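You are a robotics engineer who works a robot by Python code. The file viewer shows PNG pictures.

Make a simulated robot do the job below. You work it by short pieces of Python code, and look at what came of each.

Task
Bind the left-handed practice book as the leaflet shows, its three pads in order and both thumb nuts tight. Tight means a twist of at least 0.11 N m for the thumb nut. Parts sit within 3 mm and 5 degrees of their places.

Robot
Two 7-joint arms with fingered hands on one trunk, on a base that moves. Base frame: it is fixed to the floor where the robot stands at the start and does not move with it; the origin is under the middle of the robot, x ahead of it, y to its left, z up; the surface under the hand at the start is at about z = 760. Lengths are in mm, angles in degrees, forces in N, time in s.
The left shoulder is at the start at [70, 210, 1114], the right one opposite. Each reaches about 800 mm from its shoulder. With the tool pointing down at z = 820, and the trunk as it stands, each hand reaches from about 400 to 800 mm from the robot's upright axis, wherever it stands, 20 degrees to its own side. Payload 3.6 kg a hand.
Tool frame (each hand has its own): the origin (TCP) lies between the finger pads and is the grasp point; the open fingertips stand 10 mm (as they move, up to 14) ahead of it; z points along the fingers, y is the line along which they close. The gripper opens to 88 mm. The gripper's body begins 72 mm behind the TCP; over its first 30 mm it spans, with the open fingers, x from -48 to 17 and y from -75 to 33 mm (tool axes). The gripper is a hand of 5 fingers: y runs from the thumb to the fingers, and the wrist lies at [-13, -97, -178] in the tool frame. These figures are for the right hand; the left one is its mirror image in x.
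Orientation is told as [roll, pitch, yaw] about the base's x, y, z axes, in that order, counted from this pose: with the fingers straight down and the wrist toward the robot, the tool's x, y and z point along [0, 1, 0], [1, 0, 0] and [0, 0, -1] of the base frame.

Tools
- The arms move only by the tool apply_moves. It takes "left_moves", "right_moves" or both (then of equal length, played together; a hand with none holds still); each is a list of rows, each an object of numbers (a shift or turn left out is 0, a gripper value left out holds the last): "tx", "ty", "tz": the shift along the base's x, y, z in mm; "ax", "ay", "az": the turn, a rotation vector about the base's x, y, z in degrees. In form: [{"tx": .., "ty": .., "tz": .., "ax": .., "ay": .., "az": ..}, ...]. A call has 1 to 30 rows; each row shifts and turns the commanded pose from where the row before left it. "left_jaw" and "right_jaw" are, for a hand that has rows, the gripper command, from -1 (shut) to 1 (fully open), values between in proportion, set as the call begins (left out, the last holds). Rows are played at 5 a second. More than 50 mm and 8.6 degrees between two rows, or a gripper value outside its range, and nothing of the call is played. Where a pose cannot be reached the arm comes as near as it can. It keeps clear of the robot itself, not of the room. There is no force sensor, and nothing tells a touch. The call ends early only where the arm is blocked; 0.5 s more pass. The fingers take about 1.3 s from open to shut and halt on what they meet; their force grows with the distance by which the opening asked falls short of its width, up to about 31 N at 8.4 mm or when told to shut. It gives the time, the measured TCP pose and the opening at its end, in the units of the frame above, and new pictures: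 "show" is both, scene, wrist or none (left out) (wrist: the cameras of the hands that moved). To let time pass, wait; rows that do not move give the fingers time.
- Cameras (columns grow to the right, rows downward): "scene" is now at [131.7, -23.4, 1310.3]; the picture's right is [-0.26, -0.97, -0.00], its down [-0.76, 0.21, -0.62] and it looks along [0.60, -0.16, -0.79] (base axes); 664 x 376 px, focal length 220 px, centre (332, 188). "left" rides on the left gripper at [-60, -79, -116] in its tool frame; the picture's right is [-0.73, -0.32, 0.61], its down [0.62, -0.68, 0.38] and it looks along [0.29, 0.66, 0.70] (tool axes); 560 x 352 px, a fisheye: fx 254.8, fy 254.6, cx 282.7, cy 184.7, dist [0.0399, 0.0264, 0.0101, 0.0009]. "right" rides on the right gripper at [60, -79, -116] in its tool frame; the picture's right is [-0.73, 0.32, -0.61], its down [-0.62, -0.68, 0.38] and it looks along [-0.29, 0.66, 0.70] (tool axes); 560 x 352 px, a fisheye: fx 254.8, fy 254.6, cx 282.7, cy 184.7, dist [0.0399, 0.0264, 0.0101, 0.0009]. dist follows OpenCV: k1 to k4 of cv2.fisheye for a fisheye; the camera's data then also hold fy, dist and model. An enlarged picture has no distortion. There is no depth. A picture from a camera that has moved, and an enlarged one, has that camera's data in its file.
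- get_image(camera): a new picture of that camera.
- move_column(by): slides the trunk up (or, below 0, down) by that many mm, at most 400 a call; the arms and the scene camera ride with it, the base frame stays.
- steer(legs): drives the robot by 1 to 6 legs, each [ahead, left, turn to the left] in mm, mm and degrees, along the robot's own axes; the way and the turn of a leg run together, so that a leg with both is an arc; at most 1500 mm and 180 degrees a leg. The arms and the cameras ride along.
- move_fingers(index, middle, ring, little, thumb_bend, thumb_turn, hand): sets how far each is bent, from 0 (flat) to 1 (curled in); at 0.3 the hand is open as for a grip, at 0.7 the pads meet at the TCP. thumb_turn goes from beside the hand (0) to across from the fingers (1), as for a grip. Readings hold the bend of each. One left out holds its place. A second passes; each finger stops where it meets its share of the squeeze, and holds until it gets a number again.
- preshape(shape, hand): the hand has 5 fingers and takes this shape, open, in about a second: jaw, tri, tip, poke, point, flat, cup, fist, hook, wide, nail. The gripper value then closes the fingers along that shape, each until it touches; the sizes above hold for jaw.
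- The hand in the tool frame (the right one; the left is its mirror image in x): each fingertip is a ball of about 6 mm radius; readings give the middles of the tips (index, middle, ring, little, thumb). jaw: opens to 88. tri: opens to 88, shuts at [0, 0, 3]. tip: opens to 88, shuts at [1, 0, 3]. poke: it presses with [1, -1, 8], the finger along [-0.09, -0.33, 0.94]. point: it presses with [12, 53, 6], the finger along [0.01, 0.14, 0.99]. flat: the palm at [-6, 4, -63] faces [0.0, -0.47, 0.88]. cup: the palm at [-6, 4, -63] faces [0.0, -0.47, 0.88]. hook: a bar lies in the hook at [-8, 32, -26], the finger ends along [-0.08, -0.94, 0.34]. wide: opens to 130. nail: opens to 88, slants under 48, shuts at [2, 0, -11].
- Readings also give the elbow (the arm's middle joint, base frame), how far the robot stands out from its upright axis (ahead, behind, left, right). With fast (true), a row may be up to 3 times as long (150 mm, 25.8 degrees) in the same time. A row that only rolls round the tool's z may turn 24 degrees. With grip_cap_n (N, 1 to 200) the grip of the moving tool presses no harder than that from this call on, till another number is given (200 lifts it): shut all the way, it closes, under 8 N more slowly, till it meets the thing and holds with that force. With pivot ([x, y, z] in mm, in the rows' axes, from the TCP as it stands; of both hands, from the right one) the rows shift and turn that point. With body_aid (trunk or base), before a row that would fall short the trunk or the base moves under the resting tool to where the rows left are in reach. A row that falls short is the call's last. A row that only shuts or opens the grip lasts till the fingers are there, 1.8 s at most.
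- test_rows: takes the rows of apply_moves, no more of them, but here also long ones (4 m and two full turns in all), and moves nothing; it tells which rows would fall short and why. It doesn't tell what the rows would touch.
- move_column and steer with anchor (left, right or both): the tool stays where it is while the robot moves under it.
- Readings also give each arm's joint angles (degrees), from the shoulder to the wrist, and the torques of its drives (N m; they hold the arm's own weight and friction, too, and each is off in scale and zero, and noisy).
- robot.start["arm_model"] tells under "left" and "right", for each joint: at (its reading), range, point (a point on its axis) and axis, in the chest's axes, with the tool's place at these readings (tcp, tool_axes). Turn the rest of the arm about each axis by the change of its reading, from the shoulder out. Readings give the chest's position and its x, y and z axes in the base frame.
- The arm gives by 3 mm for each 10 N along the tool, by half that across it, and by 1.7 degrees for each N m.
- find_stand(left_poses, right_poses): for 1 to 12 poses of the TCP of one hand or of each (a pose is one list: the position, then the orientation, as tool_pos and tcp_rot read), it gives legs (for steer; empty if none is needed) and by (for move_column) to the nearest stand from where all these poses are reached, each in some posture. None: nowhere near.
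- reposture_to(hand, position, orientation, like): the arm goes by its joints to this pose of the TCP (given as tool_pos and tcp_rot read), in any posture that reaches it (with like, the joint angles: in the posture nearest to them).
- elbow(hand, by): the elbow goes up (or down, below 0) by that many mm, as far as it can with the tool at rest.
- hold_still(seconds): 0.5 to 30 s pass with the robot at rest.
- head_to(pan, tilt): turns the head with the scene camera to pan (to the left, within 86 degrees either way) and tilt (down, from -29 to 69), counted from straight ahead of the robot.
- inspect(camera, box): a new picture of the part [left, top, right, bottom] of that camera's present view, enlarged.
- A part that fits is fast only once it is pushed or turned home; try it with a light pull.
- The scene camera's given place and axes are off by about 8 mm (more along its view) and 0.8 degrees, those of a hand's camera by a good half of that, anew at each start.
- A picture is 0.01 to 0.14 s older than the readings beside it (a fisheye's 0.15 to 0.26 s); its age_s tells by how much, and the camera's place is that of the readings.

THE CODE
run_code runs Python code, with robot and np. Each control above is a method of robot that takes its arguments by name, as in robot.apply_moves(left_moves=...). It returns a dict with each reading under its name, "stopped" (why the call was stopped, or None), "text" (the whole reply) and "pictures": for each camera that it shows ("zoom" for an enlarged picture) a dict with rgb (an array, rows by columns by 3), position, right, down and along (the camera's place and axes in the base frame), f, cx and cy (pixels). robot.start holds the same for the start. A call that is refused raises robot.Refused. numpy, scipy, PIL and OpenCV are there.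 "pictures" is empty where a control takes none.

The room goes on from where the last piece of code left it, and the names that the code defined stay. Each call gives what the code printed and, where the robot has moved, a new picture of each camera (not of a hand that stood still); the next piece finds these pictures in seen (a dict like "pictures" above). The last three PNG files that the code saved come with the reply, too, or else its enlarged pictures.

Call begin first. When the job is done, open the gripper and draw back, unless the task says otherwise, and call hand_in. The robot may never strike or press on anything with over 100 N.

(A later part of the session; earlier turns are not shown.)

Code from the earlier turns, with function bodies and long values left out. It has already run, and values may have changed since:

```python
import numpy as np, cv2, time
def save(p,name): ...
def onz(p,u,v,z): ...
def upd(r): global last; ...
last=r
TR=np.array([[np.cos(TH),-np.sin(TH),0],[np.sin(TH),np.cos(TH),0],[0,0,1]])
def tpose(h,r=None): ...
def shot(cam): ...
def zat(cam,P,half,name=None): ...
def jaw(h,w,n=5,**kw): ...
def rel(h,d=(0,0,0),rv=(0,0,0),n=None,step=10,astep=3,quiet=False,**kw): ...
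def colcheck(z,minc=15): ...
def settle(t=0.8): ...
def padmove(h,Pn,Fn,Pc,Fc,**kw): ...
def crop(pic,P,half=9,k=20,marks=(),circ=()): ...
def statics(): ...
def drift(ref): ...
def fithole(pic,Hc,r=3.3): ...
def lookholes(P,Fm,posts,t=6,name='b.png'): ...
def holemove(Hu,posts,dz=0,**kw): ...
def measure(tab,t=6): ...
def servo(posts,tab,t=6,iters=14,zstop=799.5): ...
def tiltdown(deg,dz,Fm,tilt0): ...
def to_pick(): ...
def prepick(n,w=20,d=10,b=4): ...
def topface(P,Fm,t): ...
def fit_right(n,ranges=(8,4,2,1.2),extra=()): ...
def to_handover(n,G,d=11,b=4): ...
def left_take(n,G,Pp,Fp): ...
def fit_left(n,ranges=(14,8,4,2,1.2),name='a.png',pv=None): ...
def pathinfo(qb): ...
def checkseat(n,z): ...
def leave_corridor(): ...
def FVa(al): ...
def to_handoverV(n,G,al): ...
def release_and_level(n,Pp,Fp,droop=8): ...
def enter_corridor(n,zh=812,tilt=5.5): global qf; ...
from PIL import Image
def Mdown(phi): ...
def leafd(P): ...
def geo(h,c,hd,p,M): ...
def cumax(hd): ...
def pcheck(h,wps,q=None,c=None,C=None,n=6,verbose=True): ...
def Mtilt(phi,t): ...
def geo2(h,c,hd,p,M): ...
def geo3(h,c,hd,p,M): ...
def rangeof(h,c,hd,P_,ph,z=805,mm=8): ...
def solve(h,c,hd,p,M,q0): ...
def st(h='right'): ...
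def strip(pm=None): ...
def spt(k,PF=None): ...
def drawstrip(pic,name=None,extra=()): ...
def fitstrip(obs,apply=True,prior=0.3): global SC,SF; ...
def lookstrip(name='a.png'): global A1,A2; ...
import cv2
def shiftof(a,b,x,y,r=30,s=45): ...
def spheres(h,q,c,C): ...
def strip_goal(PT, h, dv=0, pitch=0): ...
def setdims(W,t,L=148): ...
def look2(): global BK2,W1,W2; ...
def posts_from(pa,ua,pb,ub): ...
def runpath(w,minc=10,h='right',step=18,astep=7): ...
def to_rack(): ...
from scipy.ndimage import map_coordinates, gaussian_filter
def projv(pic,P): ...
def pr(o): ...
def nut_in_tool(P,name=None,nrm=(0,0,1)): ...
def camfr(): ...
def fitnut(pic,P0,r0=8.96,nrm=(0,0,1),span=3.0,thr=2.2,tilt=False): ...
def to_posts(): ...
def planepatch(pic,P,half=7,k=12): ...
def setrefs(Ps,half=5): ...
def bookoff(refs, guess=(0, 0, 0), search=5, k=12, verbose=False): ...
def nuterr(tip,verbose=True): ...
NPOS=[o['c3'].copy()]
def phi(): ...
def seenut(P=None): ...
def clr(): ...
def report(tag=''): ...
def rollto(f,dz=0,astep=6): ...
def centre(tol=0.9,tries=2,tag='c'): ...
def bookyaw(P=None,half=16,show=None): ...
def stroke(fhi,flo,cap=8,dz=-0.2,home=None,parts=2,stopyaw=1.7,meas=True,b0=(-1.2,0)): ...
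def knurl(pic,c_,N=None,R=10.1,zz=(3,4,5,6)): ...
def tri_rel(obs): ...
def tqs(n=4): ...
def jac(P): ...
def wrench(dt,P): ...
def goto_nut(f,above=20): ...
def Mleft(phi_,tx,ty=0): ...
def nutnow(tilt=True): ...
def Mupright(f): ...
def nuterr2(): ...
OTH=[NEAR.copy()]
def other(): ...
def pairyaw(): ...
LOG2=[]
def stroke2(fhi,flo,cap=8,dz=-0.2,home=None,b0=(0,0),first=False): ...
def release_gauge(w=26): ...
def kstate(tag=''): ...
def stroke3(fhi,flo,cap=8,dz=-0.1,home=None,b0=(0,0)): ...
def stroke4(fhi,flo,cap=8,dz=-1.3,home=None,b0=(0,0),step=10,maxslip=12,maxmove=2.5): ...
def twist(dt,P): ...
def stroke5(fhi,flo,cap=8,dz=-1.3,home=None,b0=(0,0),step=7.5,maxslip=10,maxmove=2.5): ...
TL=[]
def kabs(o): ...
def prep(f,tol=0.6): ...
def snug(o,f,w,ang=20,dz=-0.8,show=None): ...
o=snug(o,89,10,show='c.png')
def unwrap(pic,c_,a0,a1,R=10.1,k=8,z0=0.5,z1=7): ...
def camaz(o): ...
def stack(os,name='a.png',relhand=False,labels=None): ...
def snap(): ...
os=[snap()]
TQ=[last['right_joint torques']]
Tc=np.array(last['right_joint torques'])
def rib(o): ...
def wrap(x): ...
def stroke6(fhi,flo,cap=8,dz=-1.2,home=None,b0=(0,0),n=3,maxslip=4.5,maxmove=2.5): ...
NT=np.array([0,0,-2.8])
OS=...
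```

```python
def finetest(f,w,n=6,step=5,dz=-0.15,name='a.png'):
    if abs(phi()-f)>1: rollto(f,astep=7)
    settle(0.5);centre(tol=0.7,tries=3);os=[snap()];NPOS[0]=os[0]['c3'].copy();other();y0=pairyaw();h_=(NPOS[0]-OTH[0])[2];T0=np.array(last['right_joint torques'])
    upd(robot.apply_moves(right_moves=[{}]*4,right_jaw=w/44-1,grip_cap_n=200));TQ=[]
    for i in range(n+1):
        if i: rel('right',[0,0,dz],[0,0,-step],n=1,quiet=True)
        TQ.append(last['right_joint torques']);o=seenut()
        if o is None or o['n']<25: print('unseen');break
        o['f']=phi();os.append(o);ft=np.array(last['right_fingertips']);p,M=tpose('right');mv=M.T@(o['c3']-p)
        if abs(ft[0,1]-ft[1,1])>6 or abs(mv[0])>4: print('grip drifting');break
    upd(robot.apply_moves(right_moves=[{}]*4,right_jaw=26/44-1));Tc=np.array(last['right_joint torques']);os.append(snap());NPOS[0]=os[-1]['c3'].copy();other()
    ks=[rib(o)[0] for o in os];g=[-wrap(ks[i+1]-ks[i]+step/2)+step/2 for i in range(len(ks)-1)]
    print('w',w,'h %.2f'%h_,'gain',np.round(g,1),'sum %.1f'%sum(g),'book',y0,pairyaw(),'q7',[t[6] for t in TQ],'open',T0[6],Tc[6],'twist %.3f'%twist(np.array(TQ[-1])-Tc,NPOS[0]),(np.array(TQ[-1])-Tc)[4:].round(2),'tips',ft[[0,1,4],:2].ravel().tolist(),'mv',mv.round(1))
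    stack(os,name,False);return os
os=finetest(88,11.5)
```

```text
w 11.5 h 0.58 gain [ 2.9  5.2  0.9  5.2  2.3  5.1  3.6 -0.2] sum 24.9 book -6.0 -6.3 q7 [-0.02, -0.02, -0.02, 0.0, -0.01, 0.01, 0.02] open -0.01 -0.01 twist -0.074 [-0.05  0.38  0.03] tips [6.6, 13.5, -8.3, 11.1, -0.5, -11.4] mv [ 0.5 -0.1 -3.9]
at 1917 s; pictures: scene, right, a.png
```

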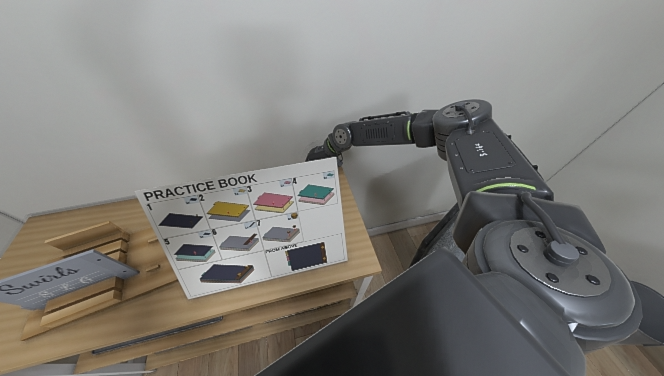

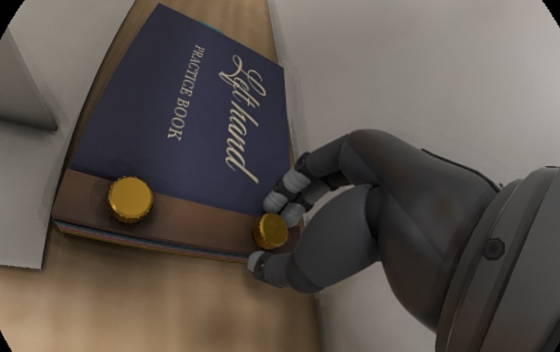

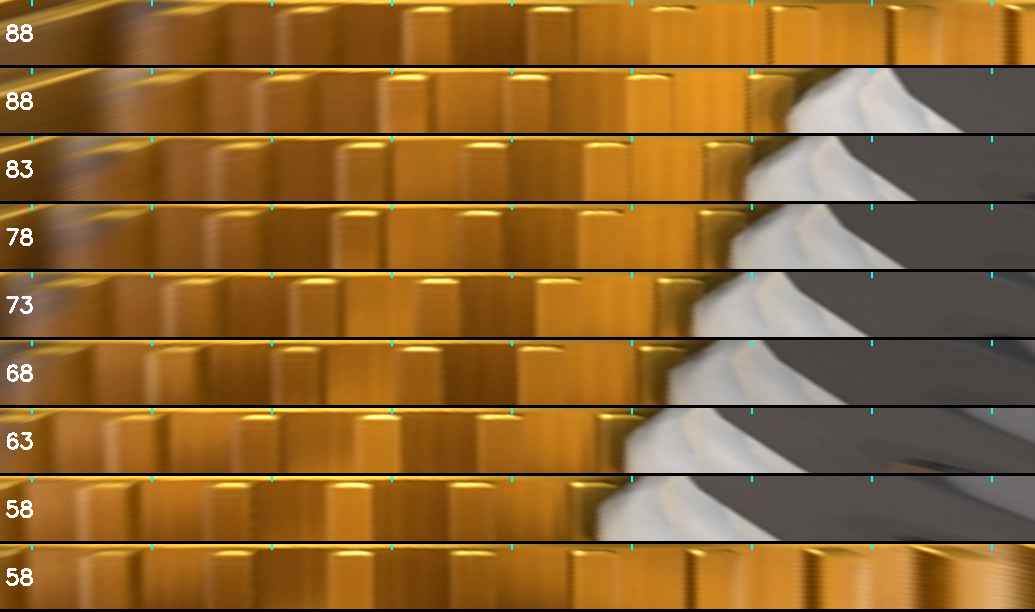

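```python
for i in range(6):
    OS,flag=stroke6(88,28,home=(687,-565),b0=(-0.3,0),maxslip=99)
    if flag: break
stack(OS,'a.png',True)
```

```text
23 h 0.77 pos [ 690.5 -566.6  808.4] yaw -6.3 slip [np.float64(-2.5), np.float64(-0.2), np.float64(5.1)] q7 [0.04, 0.04, 0.05] mv [-0.1  0.2 -2.1] {'wall': 21}
24 h 0.36 pos [ 690.1 -568.2  808.5] yaw -6.4 slip [np.float64(3.9), np.float64(-0.3), np.float64(4.2)] q7 [-0.03, -0.04, 0.02] mv [-1.   0.5 -3.8] {'wall': 23}
25 h 0.3 pos [ 690.  -567.8  808.1] yaw -6.5 slip [np.float64(4.1), np.float64(0.7), np.float64(1.9)] q7 [-0.04, 0.09, -0.03] mv [-2.4  0.  -4.2] {'wall': 23}
26 h 0.03 pos [ 688.  -568.   808.1] yaw -6.8 slip [np.float64(3.6), np.float64(3.8), np.float64(-1.1)] q7 [0.0, -0.02, 0.05] mv [ 0.8 -0.7 -3.7] {'wall': 25}
27 h 0.05 pos [ 688.  -567.8  807.6] yaw -7.0 slip [np.float64(4.6), np.float64(2.0), np.float64(3.2)] q7 [-0.05, 0.02, -0.04] mv [-3.3 -0.2 -3.5] {'wall': 23}
28 h 0.06 pos [ 688.7 -570.8  807.5] yaw -7.2 slip [np.float64(3.2), np.float64(-6.5), np.float64(-0.8)] q7 [0.13, 0.0, -0.06] mv [-2.6 -0.3 -4.4] {'wall': 25}
at 1988 s; pictures: scene, right, a.png
```

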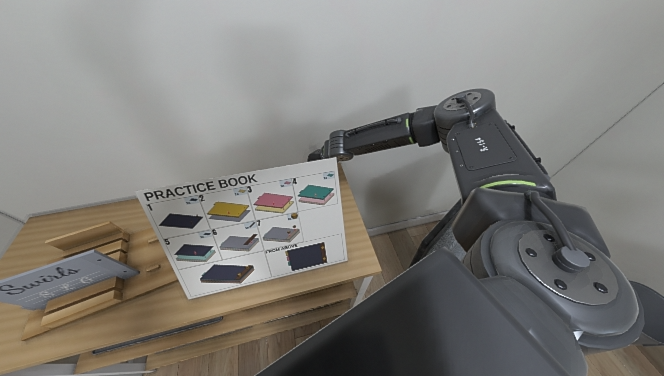

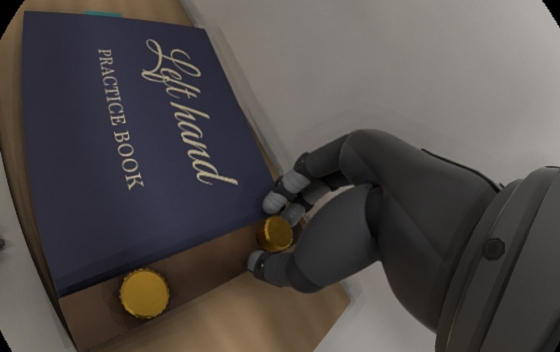

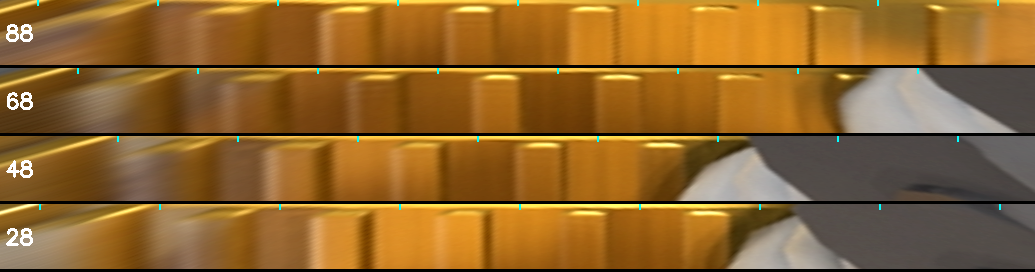

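```python
os=finetest(88,11.5,name='a.png');os=finetest(88,11,name='b.png')
```

```text
w 11.5 h 0.41 gain [-0.2  0.2  0.2  0.6 -0.2  0.6  0.   0.1] sum 1.4 book -7.1 -7.3 q7 [-0.05, -0.02, 0.06, 0.02, -0.04, 0.01, 0.0] open -0.02 -0.03 twist -0.080 [-0.09  0.04  0.03] tips [7.1, 9.7, -7.5, 14.4, 0.1, -13.1] mv [-3.6 -0.8 -3.1]
w 11 h 0.16 gain [-0.   0.3  0.5  0.2  0.7 -0.4  0.5 -1.1] sum 0.8 book -7.2 -7.6 q7 [0.03, 0.02, 0.04, 0.04, -0.01, -0.01, 0.03] open -0.01 -0.02 twist -0.177 [-0.22  0.39  0.05] tips [7.4, 8.7, -7.2, 13.0, 0.5, -12.8] mv [-3.4 -0.4 -2.4]
at 2017 s; pictures: scene, right, a.png, b.png
```

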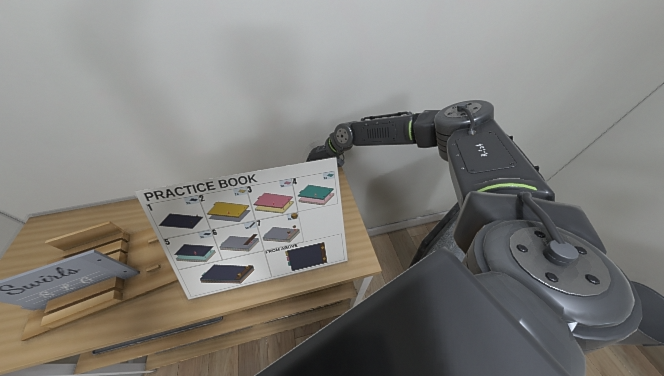

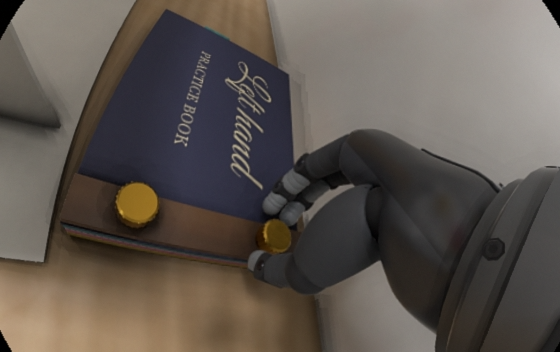

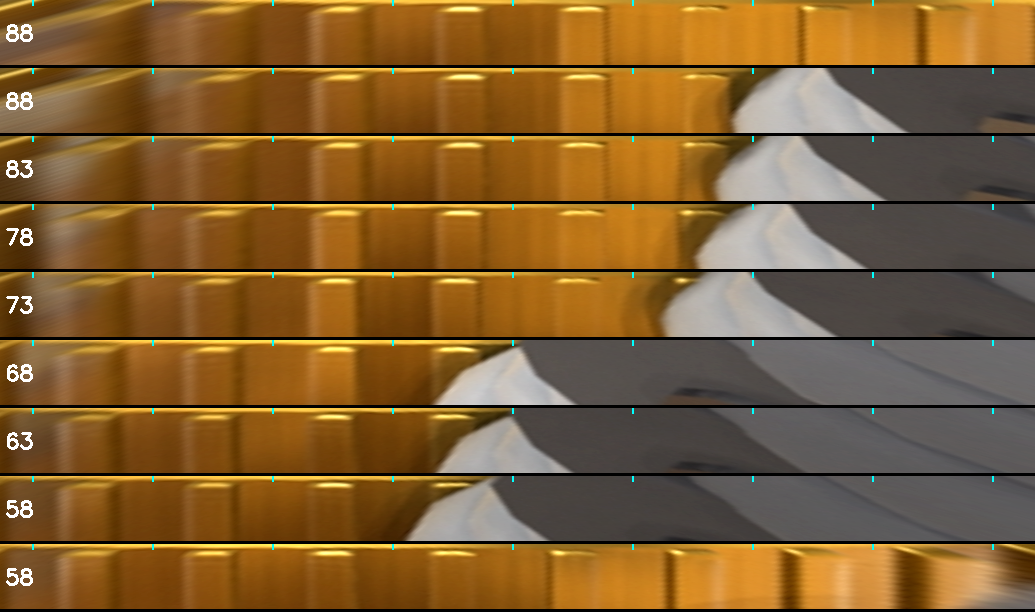

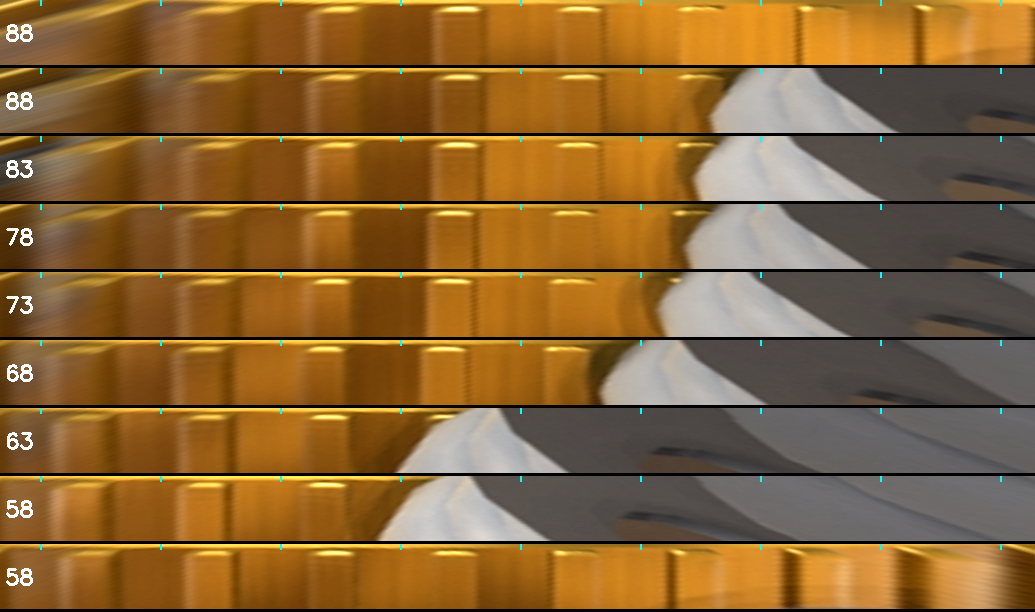

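```python
NT=np.array([0.6,0,-3.3])
os=finetest(88,9,n=5,name='a.png');os=finetest(88,7.5,n=5,name='b.png')
```

```text
w 9 h 0.42 gain [-0.5  0.1  0.8  0.1  1.6  8.   1. ] sum 11.1 book -7.7 -8.1 q7 [-0.1, -0.1, 0.01, 0.0, 0.09, 0.12] open -0.01 -0.02 twist -0.167 [0.09 0.01 0.14] tips [7.1, 11.4, -8.1, 11.4, -1.2, -13.6] mv [-0.9 -0.5 -4.1]
w 7.5 h 0.41 gain [-0.1  0.2  0.2  0.9  3.3  6.2 -0.9] sum 9.9 book -8.2 -8.3 q7 [0.0, 0.02, -0.02, 0.07, 0.03, 0.14] open -0.02 -0.02 twist -0.162 [0.21 0.11 0.16] tips [6.9, 13.6, -6.8, 11.4, -1.5, -12.0] mv [ 1.9 -0.2 -5.2]
at 2043 s; pictures: scene, right, a.png, b.png
```

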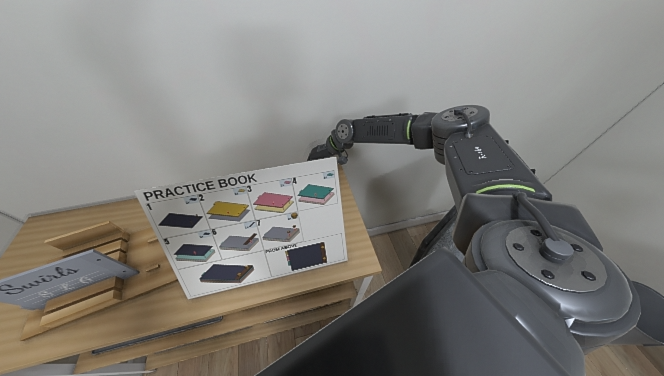

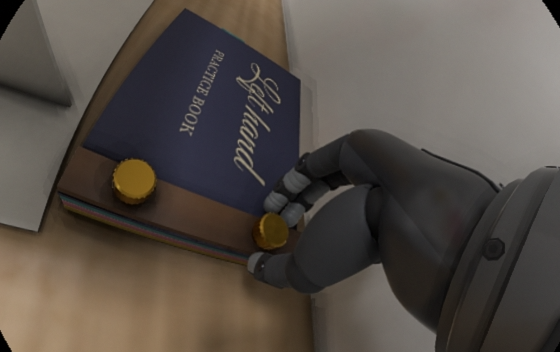

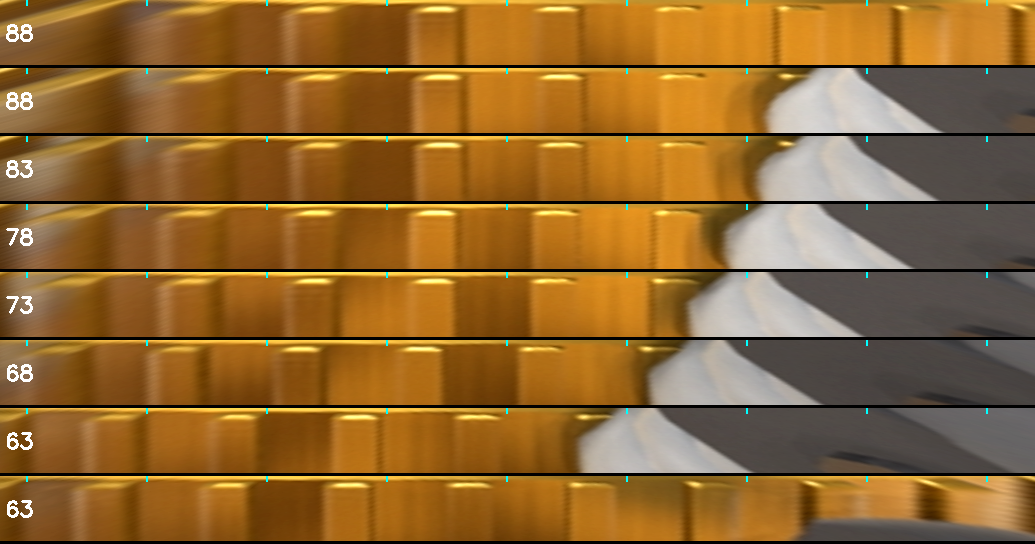

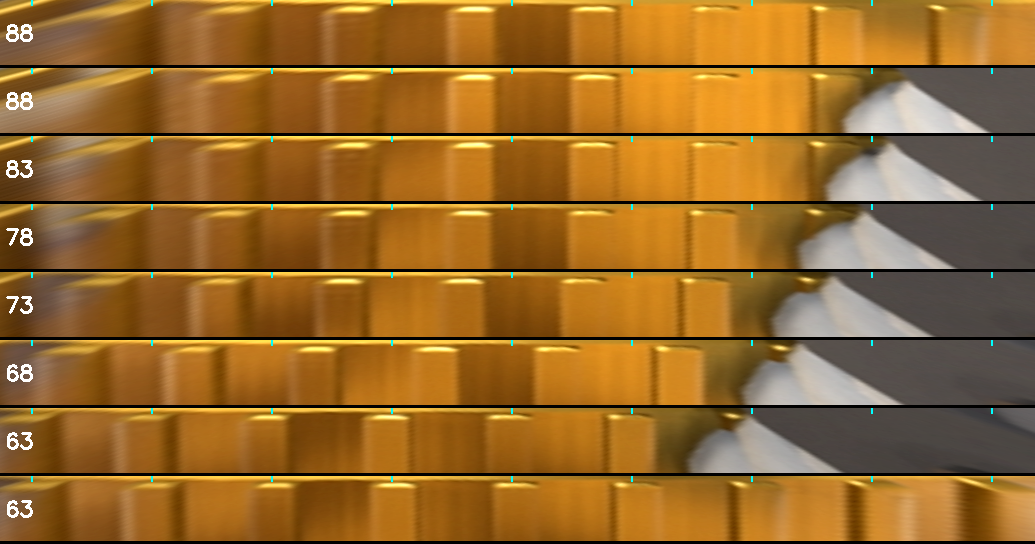

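```python
NT=np.array([0.3,0,-3.0])
os=finetest(88,7.5,n=6,name='a.png');os=finetest(88,7,n=6,name='b.png')
```

```text
unseen
Traceback (most recent call last):
  File "code223", line 2, in <module>
    os=finetest(88,7.5,n=6,name='a.png');os=finetest(88,7,n=6,name='b.png')
  File "code219", line 11, in finetest
    upd(robot.apply_moves(right_moves=[{}]*4,right_jaw=26/44-1));Tc=np.array(last['right_joint torques']);os.append(snap());NPOS[0]=os[-1]['c3'].copy();other()
                                                                                                                    ~~~~^^
  File "code217", line 18, in snap
    o=seenut();o['f']=phi();return o
               ~^^^^^
TypeError: 'NoneType' object does not support item assignment
at 2057 s; pictures: scene, right, 3532_zoom.png, 3535_zoom.png, 3538_zoom.png
```

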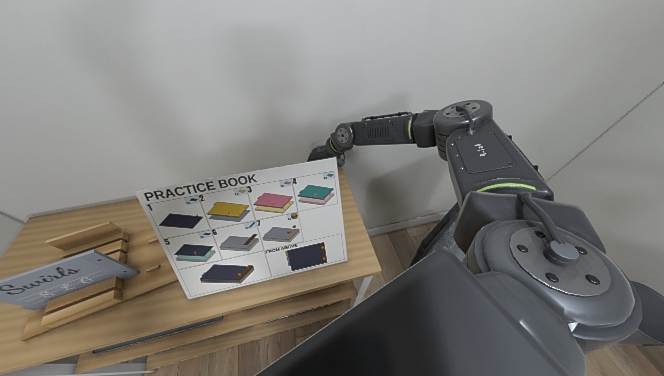

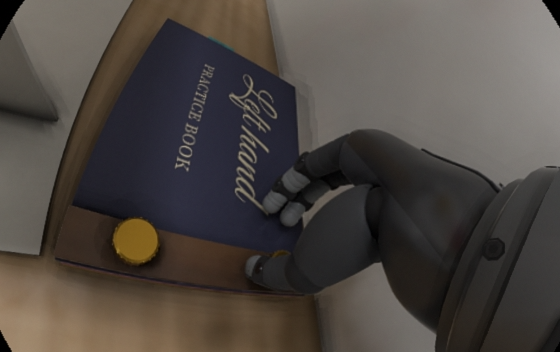

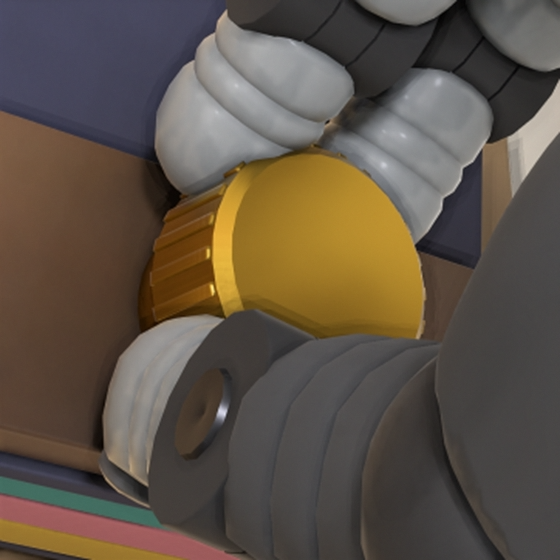

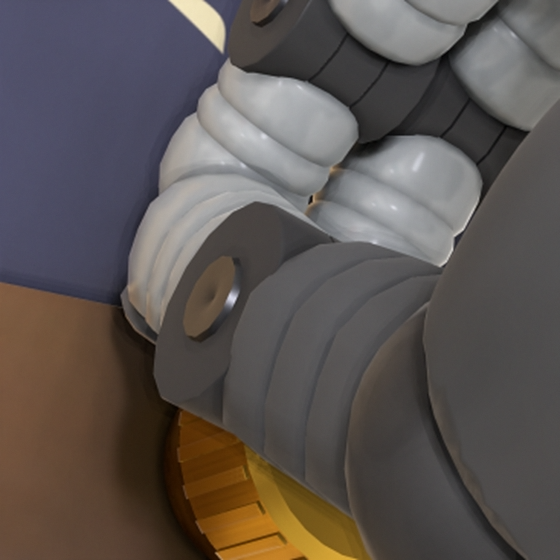

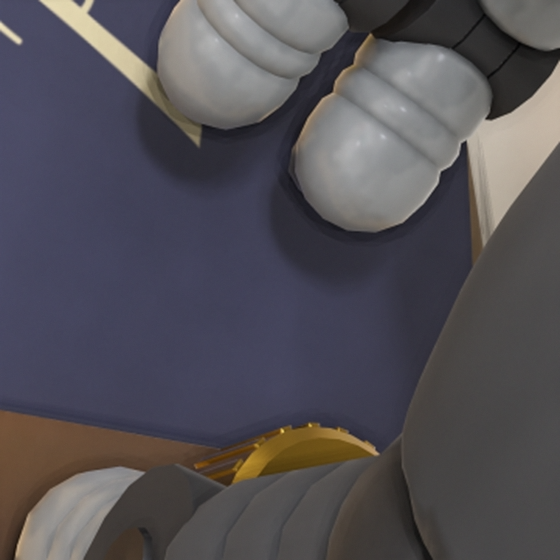

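```python
rel('right',[0,0,30],n=5,quiet=True);runpath([([665,-560,860],Mdown(80))],10,step=10,astep=4);settle(0.6)
pc=shot('right');G0=zat('right',[650,-575,795],75,'a.png')
```

```text
right T [ 664.46 -559.02  859.5 ] z [ 0.  0. -1.] y [0.17 0.98 0.  ] w 26.6 q [79.4, 52.8, -98.9, 77.6, 118.6, -45.4, -55.0] elb [ 432. -821. 1130.] chest [  52. -478. 1175.] (51, 'wall', 'hand')
at 2061 s; pictures: scene, right, a.png
```

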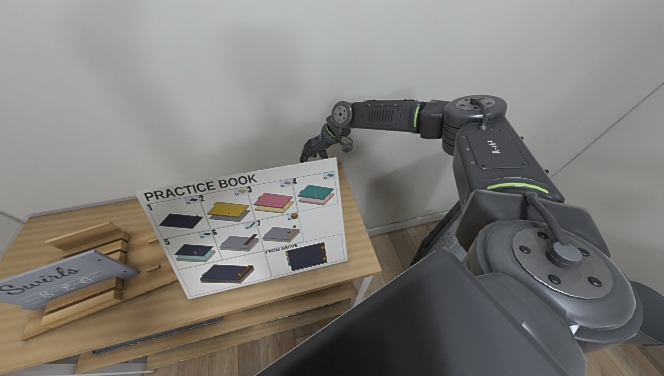

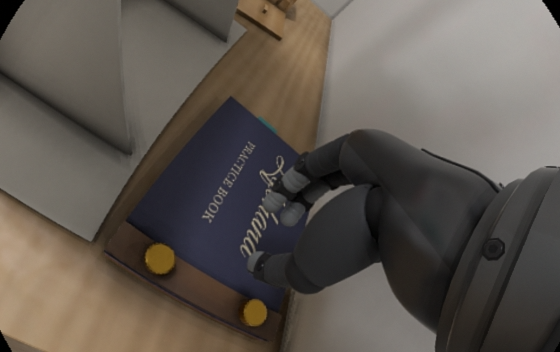

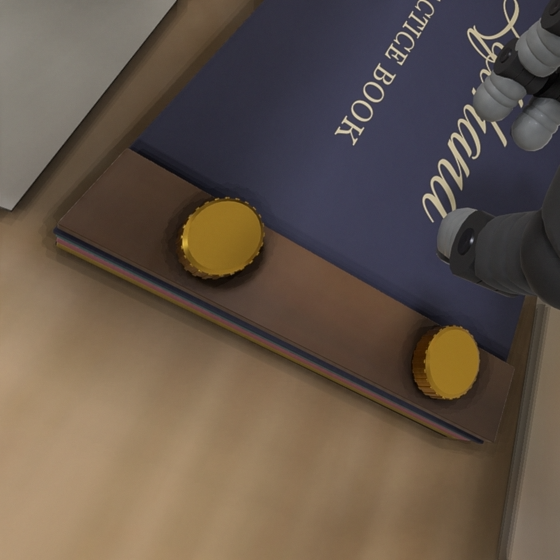

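```python
on=seenut(onz(G0,222,236,807.7));of=seenut(onz(G0,452,362,807.7));print(pr(on),pr(of));NEAR=on['c3'].copy();FAR=of['c3'].copy()
def bookframe():
    x=(FAR-NEAR)*[1,1,0];x/=np.linalg.norm(x);y=np.cross([0,0,1],x);return (FAR+NEAR)/2*[1,1,0]+[0,0,786],x,y
B0,bx,by=bookframe();print('yaw',np.degrees(np.arctan2(bx[1],bx[0])),'centre',(B0+92*by).round(),'corners',[(B0+a*bx+b*by).round() for a in(-74,74) for b in(-13,197)])
cp_=B0+175*by-25*bx;print(cp_)
for cv in (-300,-340,-380):
  for cz in (1060,1100,1140):
    for hd in (-4,3):
      c_=np.array([cumax(hd)-10,cv,cz])
      rr=[rangeof('right',c_,hd,P_,range(0,140,10),mm=10) for P_ in (NEAR,FAR)]
      bl=None
      for f in (-60,-75,-90):
        for tx in (-20,-40,-55,-65):
          for ty in (0,-20,-40):
            M=Mleft(f,tx,ty);p=cp_+[0,0,7]-M@np.array([0,0,3]);g=geo3('left',c_,hd,p,M)
            if g is not None and (bl is None or g[1]['m']>bl[0]['m']): bl=(g[1],f,tx,ty)
      print(cv,cz,hd,rr,None if bl is None else ({k:v for k,v in bl[0].items() if k in('m','d','cl')},bl[1:]))
```

```text
([618.21, -586.47, 807.7], np.float64(8.911), 112, [618.34, -586.26, 806.77]) ([696.96, -598.06, 807.7], np.float64(8.923), 106, [697.38, -597.96, 807.0])
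yaw -8.417538304465227 centre [ 671. -501.  786.] corners [array([ 583., -594.,  786.]), array([ 613., -386.,  786.]), array([ 729., -616.,  786.]), array([ 760., -408.,  786.])]
[ 658.75 -415.33  786.  ]
-300 1060 -4 [(50, 90), (10, 70)] ({'m': 16, 'd': 539, 'cl': 20}, (-75, -65, -40))
-300 1060 3 [(50, 90), (0, 80)] ({'m': 14, 'd': 565, 'cl': 17}, (-75, -65, 0))
-300 1100 -4 [(50, 90), (10, 70)] ({'m': 12, 'd': 563, 'cl': 15}, (-75, -55, -40))
-300 1100 3 [(50, 100), (10, 80)] ({'m': 5, 'd': 553, 'cl': 6}, (-60, -40, -40))
-300 1140 -4 [(50, 100), (10, 60)] ({'m': 4, 'd': 552, 'cl': 4}, (-60, -40, -40))
-300 1140 3 [(50, 100), (10, 80)] ({'m': -7, 'd': 552, 'cl': -8}, (-60, -40, -20))
-340 1060 -4 [(50, 100), (0, 80)] ({'m': 16, 'd': 535, 'cl': 20}, (-75, -65, -20))
-340 1060 3 [(50, 100), (0, 80)] ({'m': 12, 'd': 556, 'cl': 15}, (-75, -65, -20))
-340 1100 -4 [(50, 100), (0, 80)] ({'m': 10, 'd': 548, 'cl': 12}, (-75, -55, -20))
-340 1100 3 [(50, 110), (0, 80)] ({'m': 0, 'd': 545, 'cl': 0}, (-60, -40, -40))
-340 1140 -4 [(50, 100), (10, 70)] ({'m': -2, 'd': 545, 'cl': -2}, (-60, -40, -40))
-340 1140 3 [(50, 110), (0, 80)] ({'m': -10, 'd': 543, 'cl': -13}, (-60, -40, -20))
-380 1060 -4 [(50, 100), (0, 80)] ({'m': 14, 'd': 532, 'cl': 17}, (-75, -65, 0))
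-380 1060 3 [(50, 110), (0, 80)] ({'m': 6, 'd': 545, 'cl': 7}, (-75, -55, -20))
-380 1100 -4 [(50, 100), (0, 80)] ({'m': 4, 'd': 544, 'cl': 5}, (-75, -55, -20))
-380 1100 3 [(50, 110), (0, 80)] ({'m': -5, 'd': 564, 'cl': -7}, (-75, -55, -20))
-380 1140 -4 [(50, 110), (0, 80)] ({'m': -8, 'd': 557, 'cl': -11}, (-75, -55, 0))
-380 1140 3 [(50, 110), (0, 80)] ({'m': -16, 'd': 537, 'cl': -20}, (-60, -40, -20))
at 2061 s; pictures: 3546_zoom.png, 3547_zoom.png
```

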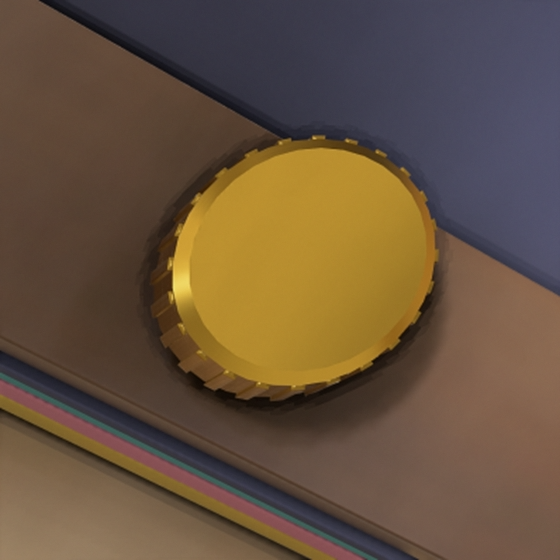

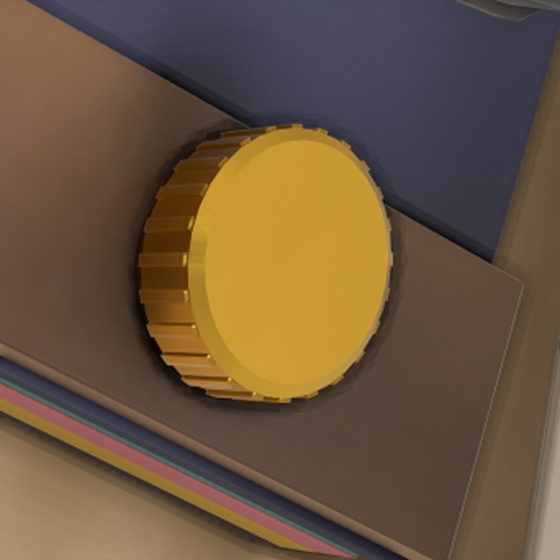

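```python
NPOS[0]=NEAR.copy();OTH[0]=FAR.copy();NT=np.array([0,0,-1.5])
jaw('right',34,n=4)
M=Mdown(112);runpath([(NEAR+[0,0,40],M)],10,step=10,astep=5)
goto_nut(112,above=18);jaw('right',26,n=3);centre(tol=0.7)
T0=tqs(2).mean(0);z0=tpose('right')[0][2]
upd(robot.apply_moves(right_moves=[{}]*4,right_jaw=11/44-1,grip_cap_n=200))
for i in range(8):
    if i: rel('right',[0,0,-1.5],n=1,quiet=True)
    T=np.array(last['right_joint torques']);w_=wrench(T-T0,NPOS[0])[0];o=seenut();p,M=tpose('right');ft=np.array(last['right_fingertips'])[[0,1,4]]
    mv=M.T@(o['c3']-p) if o is not None else np.zeros(3)
    print(i,'F',w_[:3].round(1),'dz %.1f'%(p[2]-z0),'nut in tool',mv.round(1),'tips',ft[:,1:].ravel().tolist())
    if w_[2]<-30 or mv[2]<-5.5 or abs(mv[0])>3: break
if o: Image.fromarray(o['img']).save('a.png')
rel('right',[0,0,1.5*i*0.5],n=1,quiet=True);jaw('right',26,n=4)
```

```text
right width 33.8 [[7.3, 22.9, 3.2], [-6.9, 23.3, 2.3], [-21.0, -6.6, -47.6], [-30.7, -7.3, -52.2], [0.1, -23.5, 1.9]]
right T [ 619.79 -586.62  848.1 ] z [-0.  0. -1.] y [-0.38  0.93  0.  ] w 33.8 q [75.6, 52.8, -95.0, 73.9, 125.4, -65.7, -88.5] elb [ 430. -819. 1121.] chest [  51. -478. 1175.] (57, 'wall', 'wrist')
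right T [ 618.95 -586.44  821.5 ] z [-0.01 -0.   -1.  ] y [-0.38  0.93  0.  ] w 33.8 q [72.8, 50.8, -96.0, 70.6, 126.0, -63.8, -91.4] elb [ 433. -810. 1112.] chest [  53. -476. 1177.] (52, 'table', 'fing')
right width 27.1 [[8.7, 19.7, 3.2], [-7.2, 18.8, 3.5], [-21.4, -6.5, -45.2], [-29.5, -7.4, -51.8], [-0.6, -20.1, 1.9]]
0 F [-0.6 -0.8 -1.4] dz -1.8 nut in tool [ 0.1 -1.  -1.8] tips [13.0, 4.7, 10.9, 3.6, -13.9, 1.2]
1 F [-1.6 -2.8 -1.9] dz -1.6 nut in tool [ 1.2 -0.2 -1.6] tips [11.5, 3.1, 10.7, 3.6, -13.9, 0.9]
2 F [-1.1 -3.6 -4. ] dz -1.9 nut in tool [ 1.5 -0.5 -1.7] tips [13.0, 4.3, 11.4, 4.1, -13.2, 1.3]
3 F [-1.7 -2.7 -3.5] dz -2.6 nut in tool [ 0.3 -0.4 -3. ] tips [12.7, 2.3, 10.9, 3.3, -13.5, 1.6]
4 F [-2.3 -2.5 -6.7] dz -3.1 nut in tool [ 0.  -0.1 -3.9] tips [12.2, 2.3, 10.9, 3.3, -12.8, 1.8]
5 F [-0.8 -1.8 -8.1] dz -4.8 nut in tool [ 0.4 -0.7 -4.9] tips [10.7, 3.0, 10.9, 2.9, -14.0, 1.8]
6 F [ 0.3  1.2 -8.4] dz -7.1 nut in tool [-0.8 -0.5 -7.3] tips [7.6, 1.7, 10.4, 3.2, -9.8, 0.8]
right width 26.7 [[6.7, 19.2, 3.8], [-8.0, 18.8, 3.1], [-21.1, -6.3, -46.9], [-30.6, -7.2, -52.2], [0.4, -19.6, 2.0]]
at 2085 s; pictures: scene, right, a.png
```

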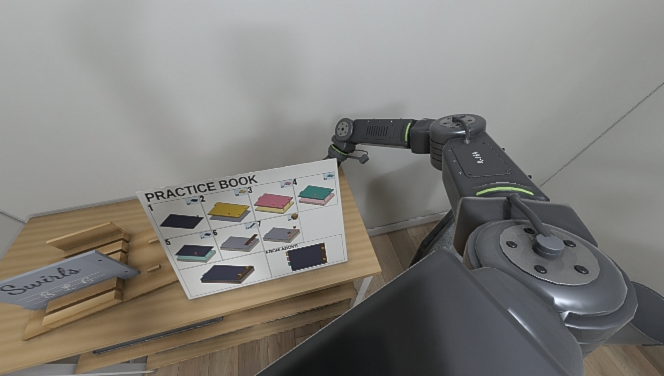

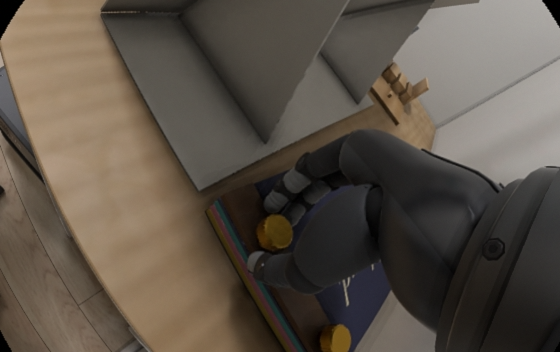

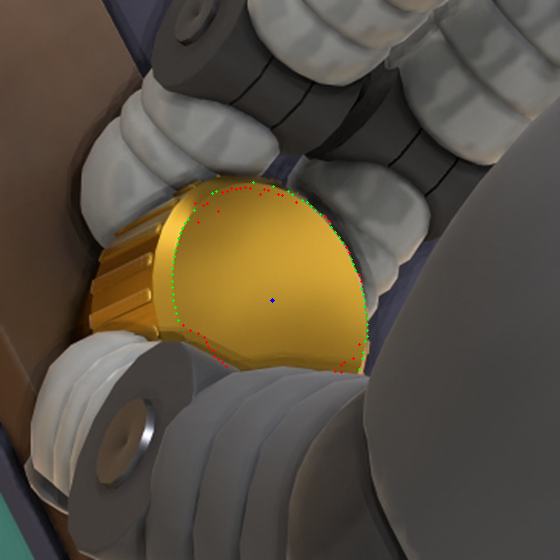

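```python
NT=np.array([0.5,0,-2.6])
def finetest(f,w,n=6,step=5,dz=-0.15,name='a.png',lim=3.2):
    if abs(phi()-f)>1: rollto(f,astep=7)
    settle(0.5);centre(tol=0.7,tries=3);os=[snap()];NPOS[0]=os[0]['c3'].copy();other();y0=pairyaw();h_=(NPOS[0]-OTH[0])[2];T0=np.array(last['right_joint torques'])
    upd(robot.apply_moves(right_moves=[{}]*4,right_jaw=w/44-1,grip_cap_n=200));TQ=[];mv=np.zeros(3);ft=np.array(last['right_fingertips'])
    for i in range(n+1):
        if i: rel('right',[0,0,dz],[0,0,-step],n=1,quiet=True)
        TQ.append(last['right_joint torques']);o=seenut();ft=np.array(last['right_fingertips'])
        if o is None or o['n']<25: print('unseen');break
        o['f']=phi();os.append(o);p,M=tpose('right');mv=M.T@(o['c3']-p)
        if abs(ft[0,1]-ft[1,1])>5 or abs(mv[0])>lim: print('grip drifting');break
    upd(robot.apply_moves(right_moves=[{}]*4,right_jaw=26/44-1));Tc=np.array(last['right_joint torques']);o=seenut()
    if o is None or o['n']<40: print('LOST');stack(os,name,False);return None
    o['f']=phi();os.append(o);NPOS[0]=o['c3'].copy();other()
    ks=[rib(o)[0] for o in os];g=[-wrap(ks[i+1]-ks[i]+step/2)+step/2 for i in range(len(ks)-1)]
    print('w',w,'h %.2f'%h_,'gain',np.round(g,1),'sum %.1f'%sum(g),'book',y0,pairyaw(),'q7',[t[6] for t in TQ],'open',T0[6],Tc[6],'twist %.3f'%twist(np.array(TQ[-1])-Tc,NPOS[0]),(np.array(TQ[-1])-Tc)[4:].round(2),'tips',ft[[0,1,4],:2].ravel().tolist(),'mv',mv.round(1))
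    stack(os,name,False);return os
os=finetest(122,11,n=6,name='a.png')
if os: os=finetest(122,11,n=8,name='b.png')
```

```text
grip drifting
w 11 h -0.10 gain [ 0.  -0.1] sum -0.0 book -8.0 -8.4 q7 [-0.02] open -0.01 -0.02 twist 0.041 [-0.17 -0.27  0.  ] tips [6.8, 15.0, -8.0, 11.0, 0.8, -11.9] mv [ 3.2  1.  -1.3]
w 11 h -0.39 gain [-0.   0.1  0.5  0.  -0.4  0.4  1.   3.7  4.  -0.7] sum 8.6 book -8.4 -7.9 q7 [-0.03, -0.04, -0.08, -0.06, -0.02, -0.06, -0.02, -0.02, -0.02] open -0.02 -0.02 twist -0.029 [-0.1   0.05  0.  ] tips [7.3, 9.5, -8.4, 12.0, 0.2, -14.1] mv [-0.9 -0.9 -2.8]
at 2108 s; pictures: scene, right, a.png, b.png
```

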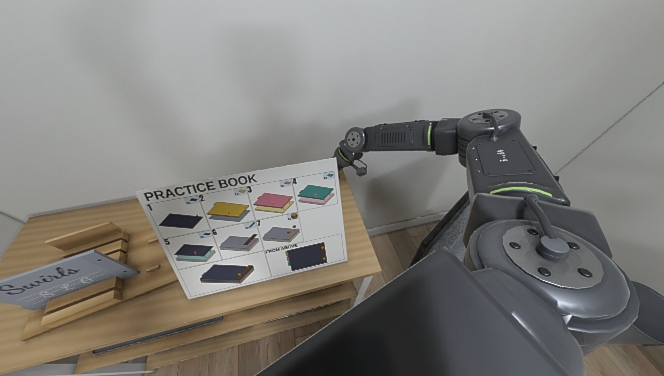

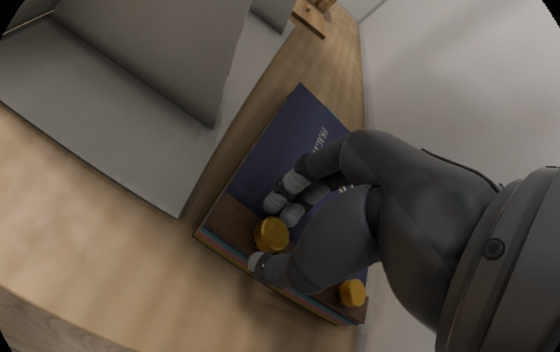

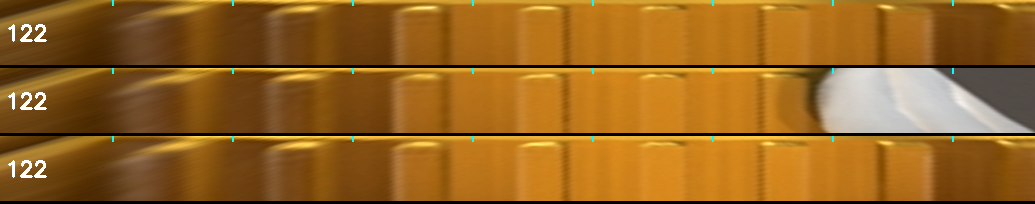

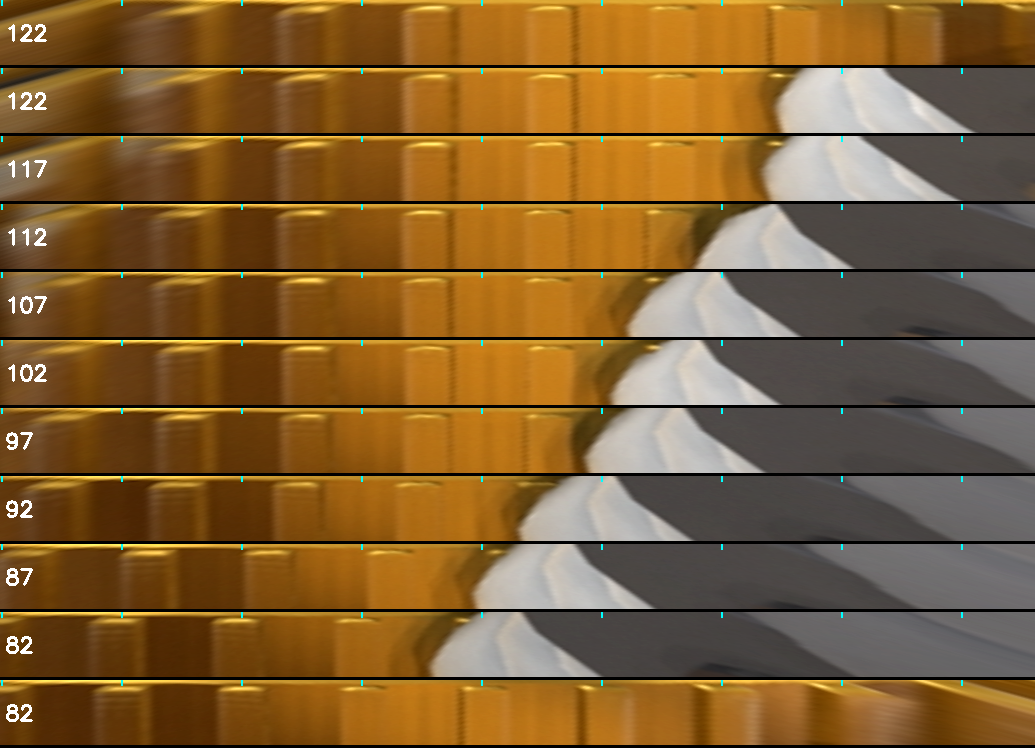

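```python
def prep(f,tol=0.7):
    if abs(phi()-f)>1: rollto(f,astep=7)
    settle(0.5);centre(tol=tol,tries=3);o=snap();NPOS[0]=o['c3'].copy();other();o['k']=(rib(o)[0]-pairyaw())%15;p,M=tpose('right');o['nt']=M.T@(o['c3']-p);return o
def findnut():
    o=seenut()
    if o is not None and o['n']>50 and np.linalg.norm(o['c3']-NPOS[0])<4.5: NPOS[0]=o['c3'].copy();return True
    return False
def snug(o,f,w,ang=25,dz=-0.9,nrow=4):
    p0=NPOS[0].copy();y0=pairyaw()
    row=dict(tz=dz/nrow,az=-ang/nrow)
    r=upd(robot.apply_moves(right_moves=[{}]*3+[row]*nrow,right_jaw=w/44-1,grip_cap_n=200));Ta=np.array(last['right_joint torques']);ft=np.array(last['right_fingertips'])[[0,1,4],:2]
    upd(robot.apply_moves(right_moves=[{}]*4,right_jaw=26/44-1));Tc=np.array(last['right_joint torques']);F_=wrench(Ta-Tc,NPOS[0])[0][:3];tw=twist(Ta-Tc,NPOS[0])
    s='w %.1f ang %d nt %s twist %.3f dq %s F %s tips %s'%(w,ang,o['nt'].round(1),tw,(Ta-Tc)[4:].round(2),F_.round(1),ft.ravel().tolist())
    if not findnut(): print(s,'LOST');return None
    o1=prep(f);gain=(o['k']-o1['k']+1.5)%15-1.5;TL.append((w,ang,gain,tw))
    print(s,'gain %.1f'%gain,'moved',(NPOS[0]-p0).round(1),'yaw',pairyaw(),'h %.2f'%(NPOS[0]-OTH[0])[2])
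    return o1
NT=np.array([0.2,0,-2.8]);o=prep(122)
for w in (8,8,8,8,8):
    o=snug(o,122,w,ang=24)
    if o is None: break
```

```text
w 8.0 ang 24 nt [ 1.7 -1.  -3.1] twist 0.008 dq [ 0.33 -0.21  0.06] F [-1.7  1.2  0. ] tips [6.9, 11.2, -8.7, 8.6, -3.2, -13.0] gain 0.3 moved [0.5 0.3 0.1] yaw -8.4 h -0.52
w 8.0 ang 24 nt [ 0.1  0.9 -2.5] twist -0.064 dq [0.31 0.54 0.02] F [1.3 2.4 0.3] tips [9.3, 12.2, -8.2, 11.1, -2.7, -10.6] gain 4.0 moved [ 0.3  0.3 -0.2] yaw -8.5 h -0.64
w 8.0 ang 24 nt [ 0.9  0.  -2.9] twist -0.042 dq [-0.1   0.5  -0.04] F [ 2.   0.4 -1.2] tips [7.7, 11.9, -8.0, 12.0, -2.7, -11.1] gain 3.9 moved [-0.8 -0.3  0.7] yaw -8.4 h -0.43
w 8.0 ang 24 nt [-0.1  0.  -2.9] twist -0.058 dq [ 0.02  0.77 -0.05] F [ 3.1  1.  -0. ] tips [6.9, 10.1, -8.7, 12.7, -2.7, -12.1] gain 4.7 moved [ 1.5  0.3 -0.5] yaw -8.2 h -0.29
w 8.0 ang 24 nt [ 0.1  0.1 -3.6] twist -0.001 dq [ 0.07  0.23 -0.02] F [ 1.3 -0.3  1.2] tips [7.8, 13.7, -7.7, 11.7, -2.4, -10.2] gain 0.2 moved [-1.   0.4  0.4] yaw -8.5 h -0.29
at 2153 s; pictures: scene, right, 3766_zoom.png, 3767_zoom.png, 3768_zoom.png
```

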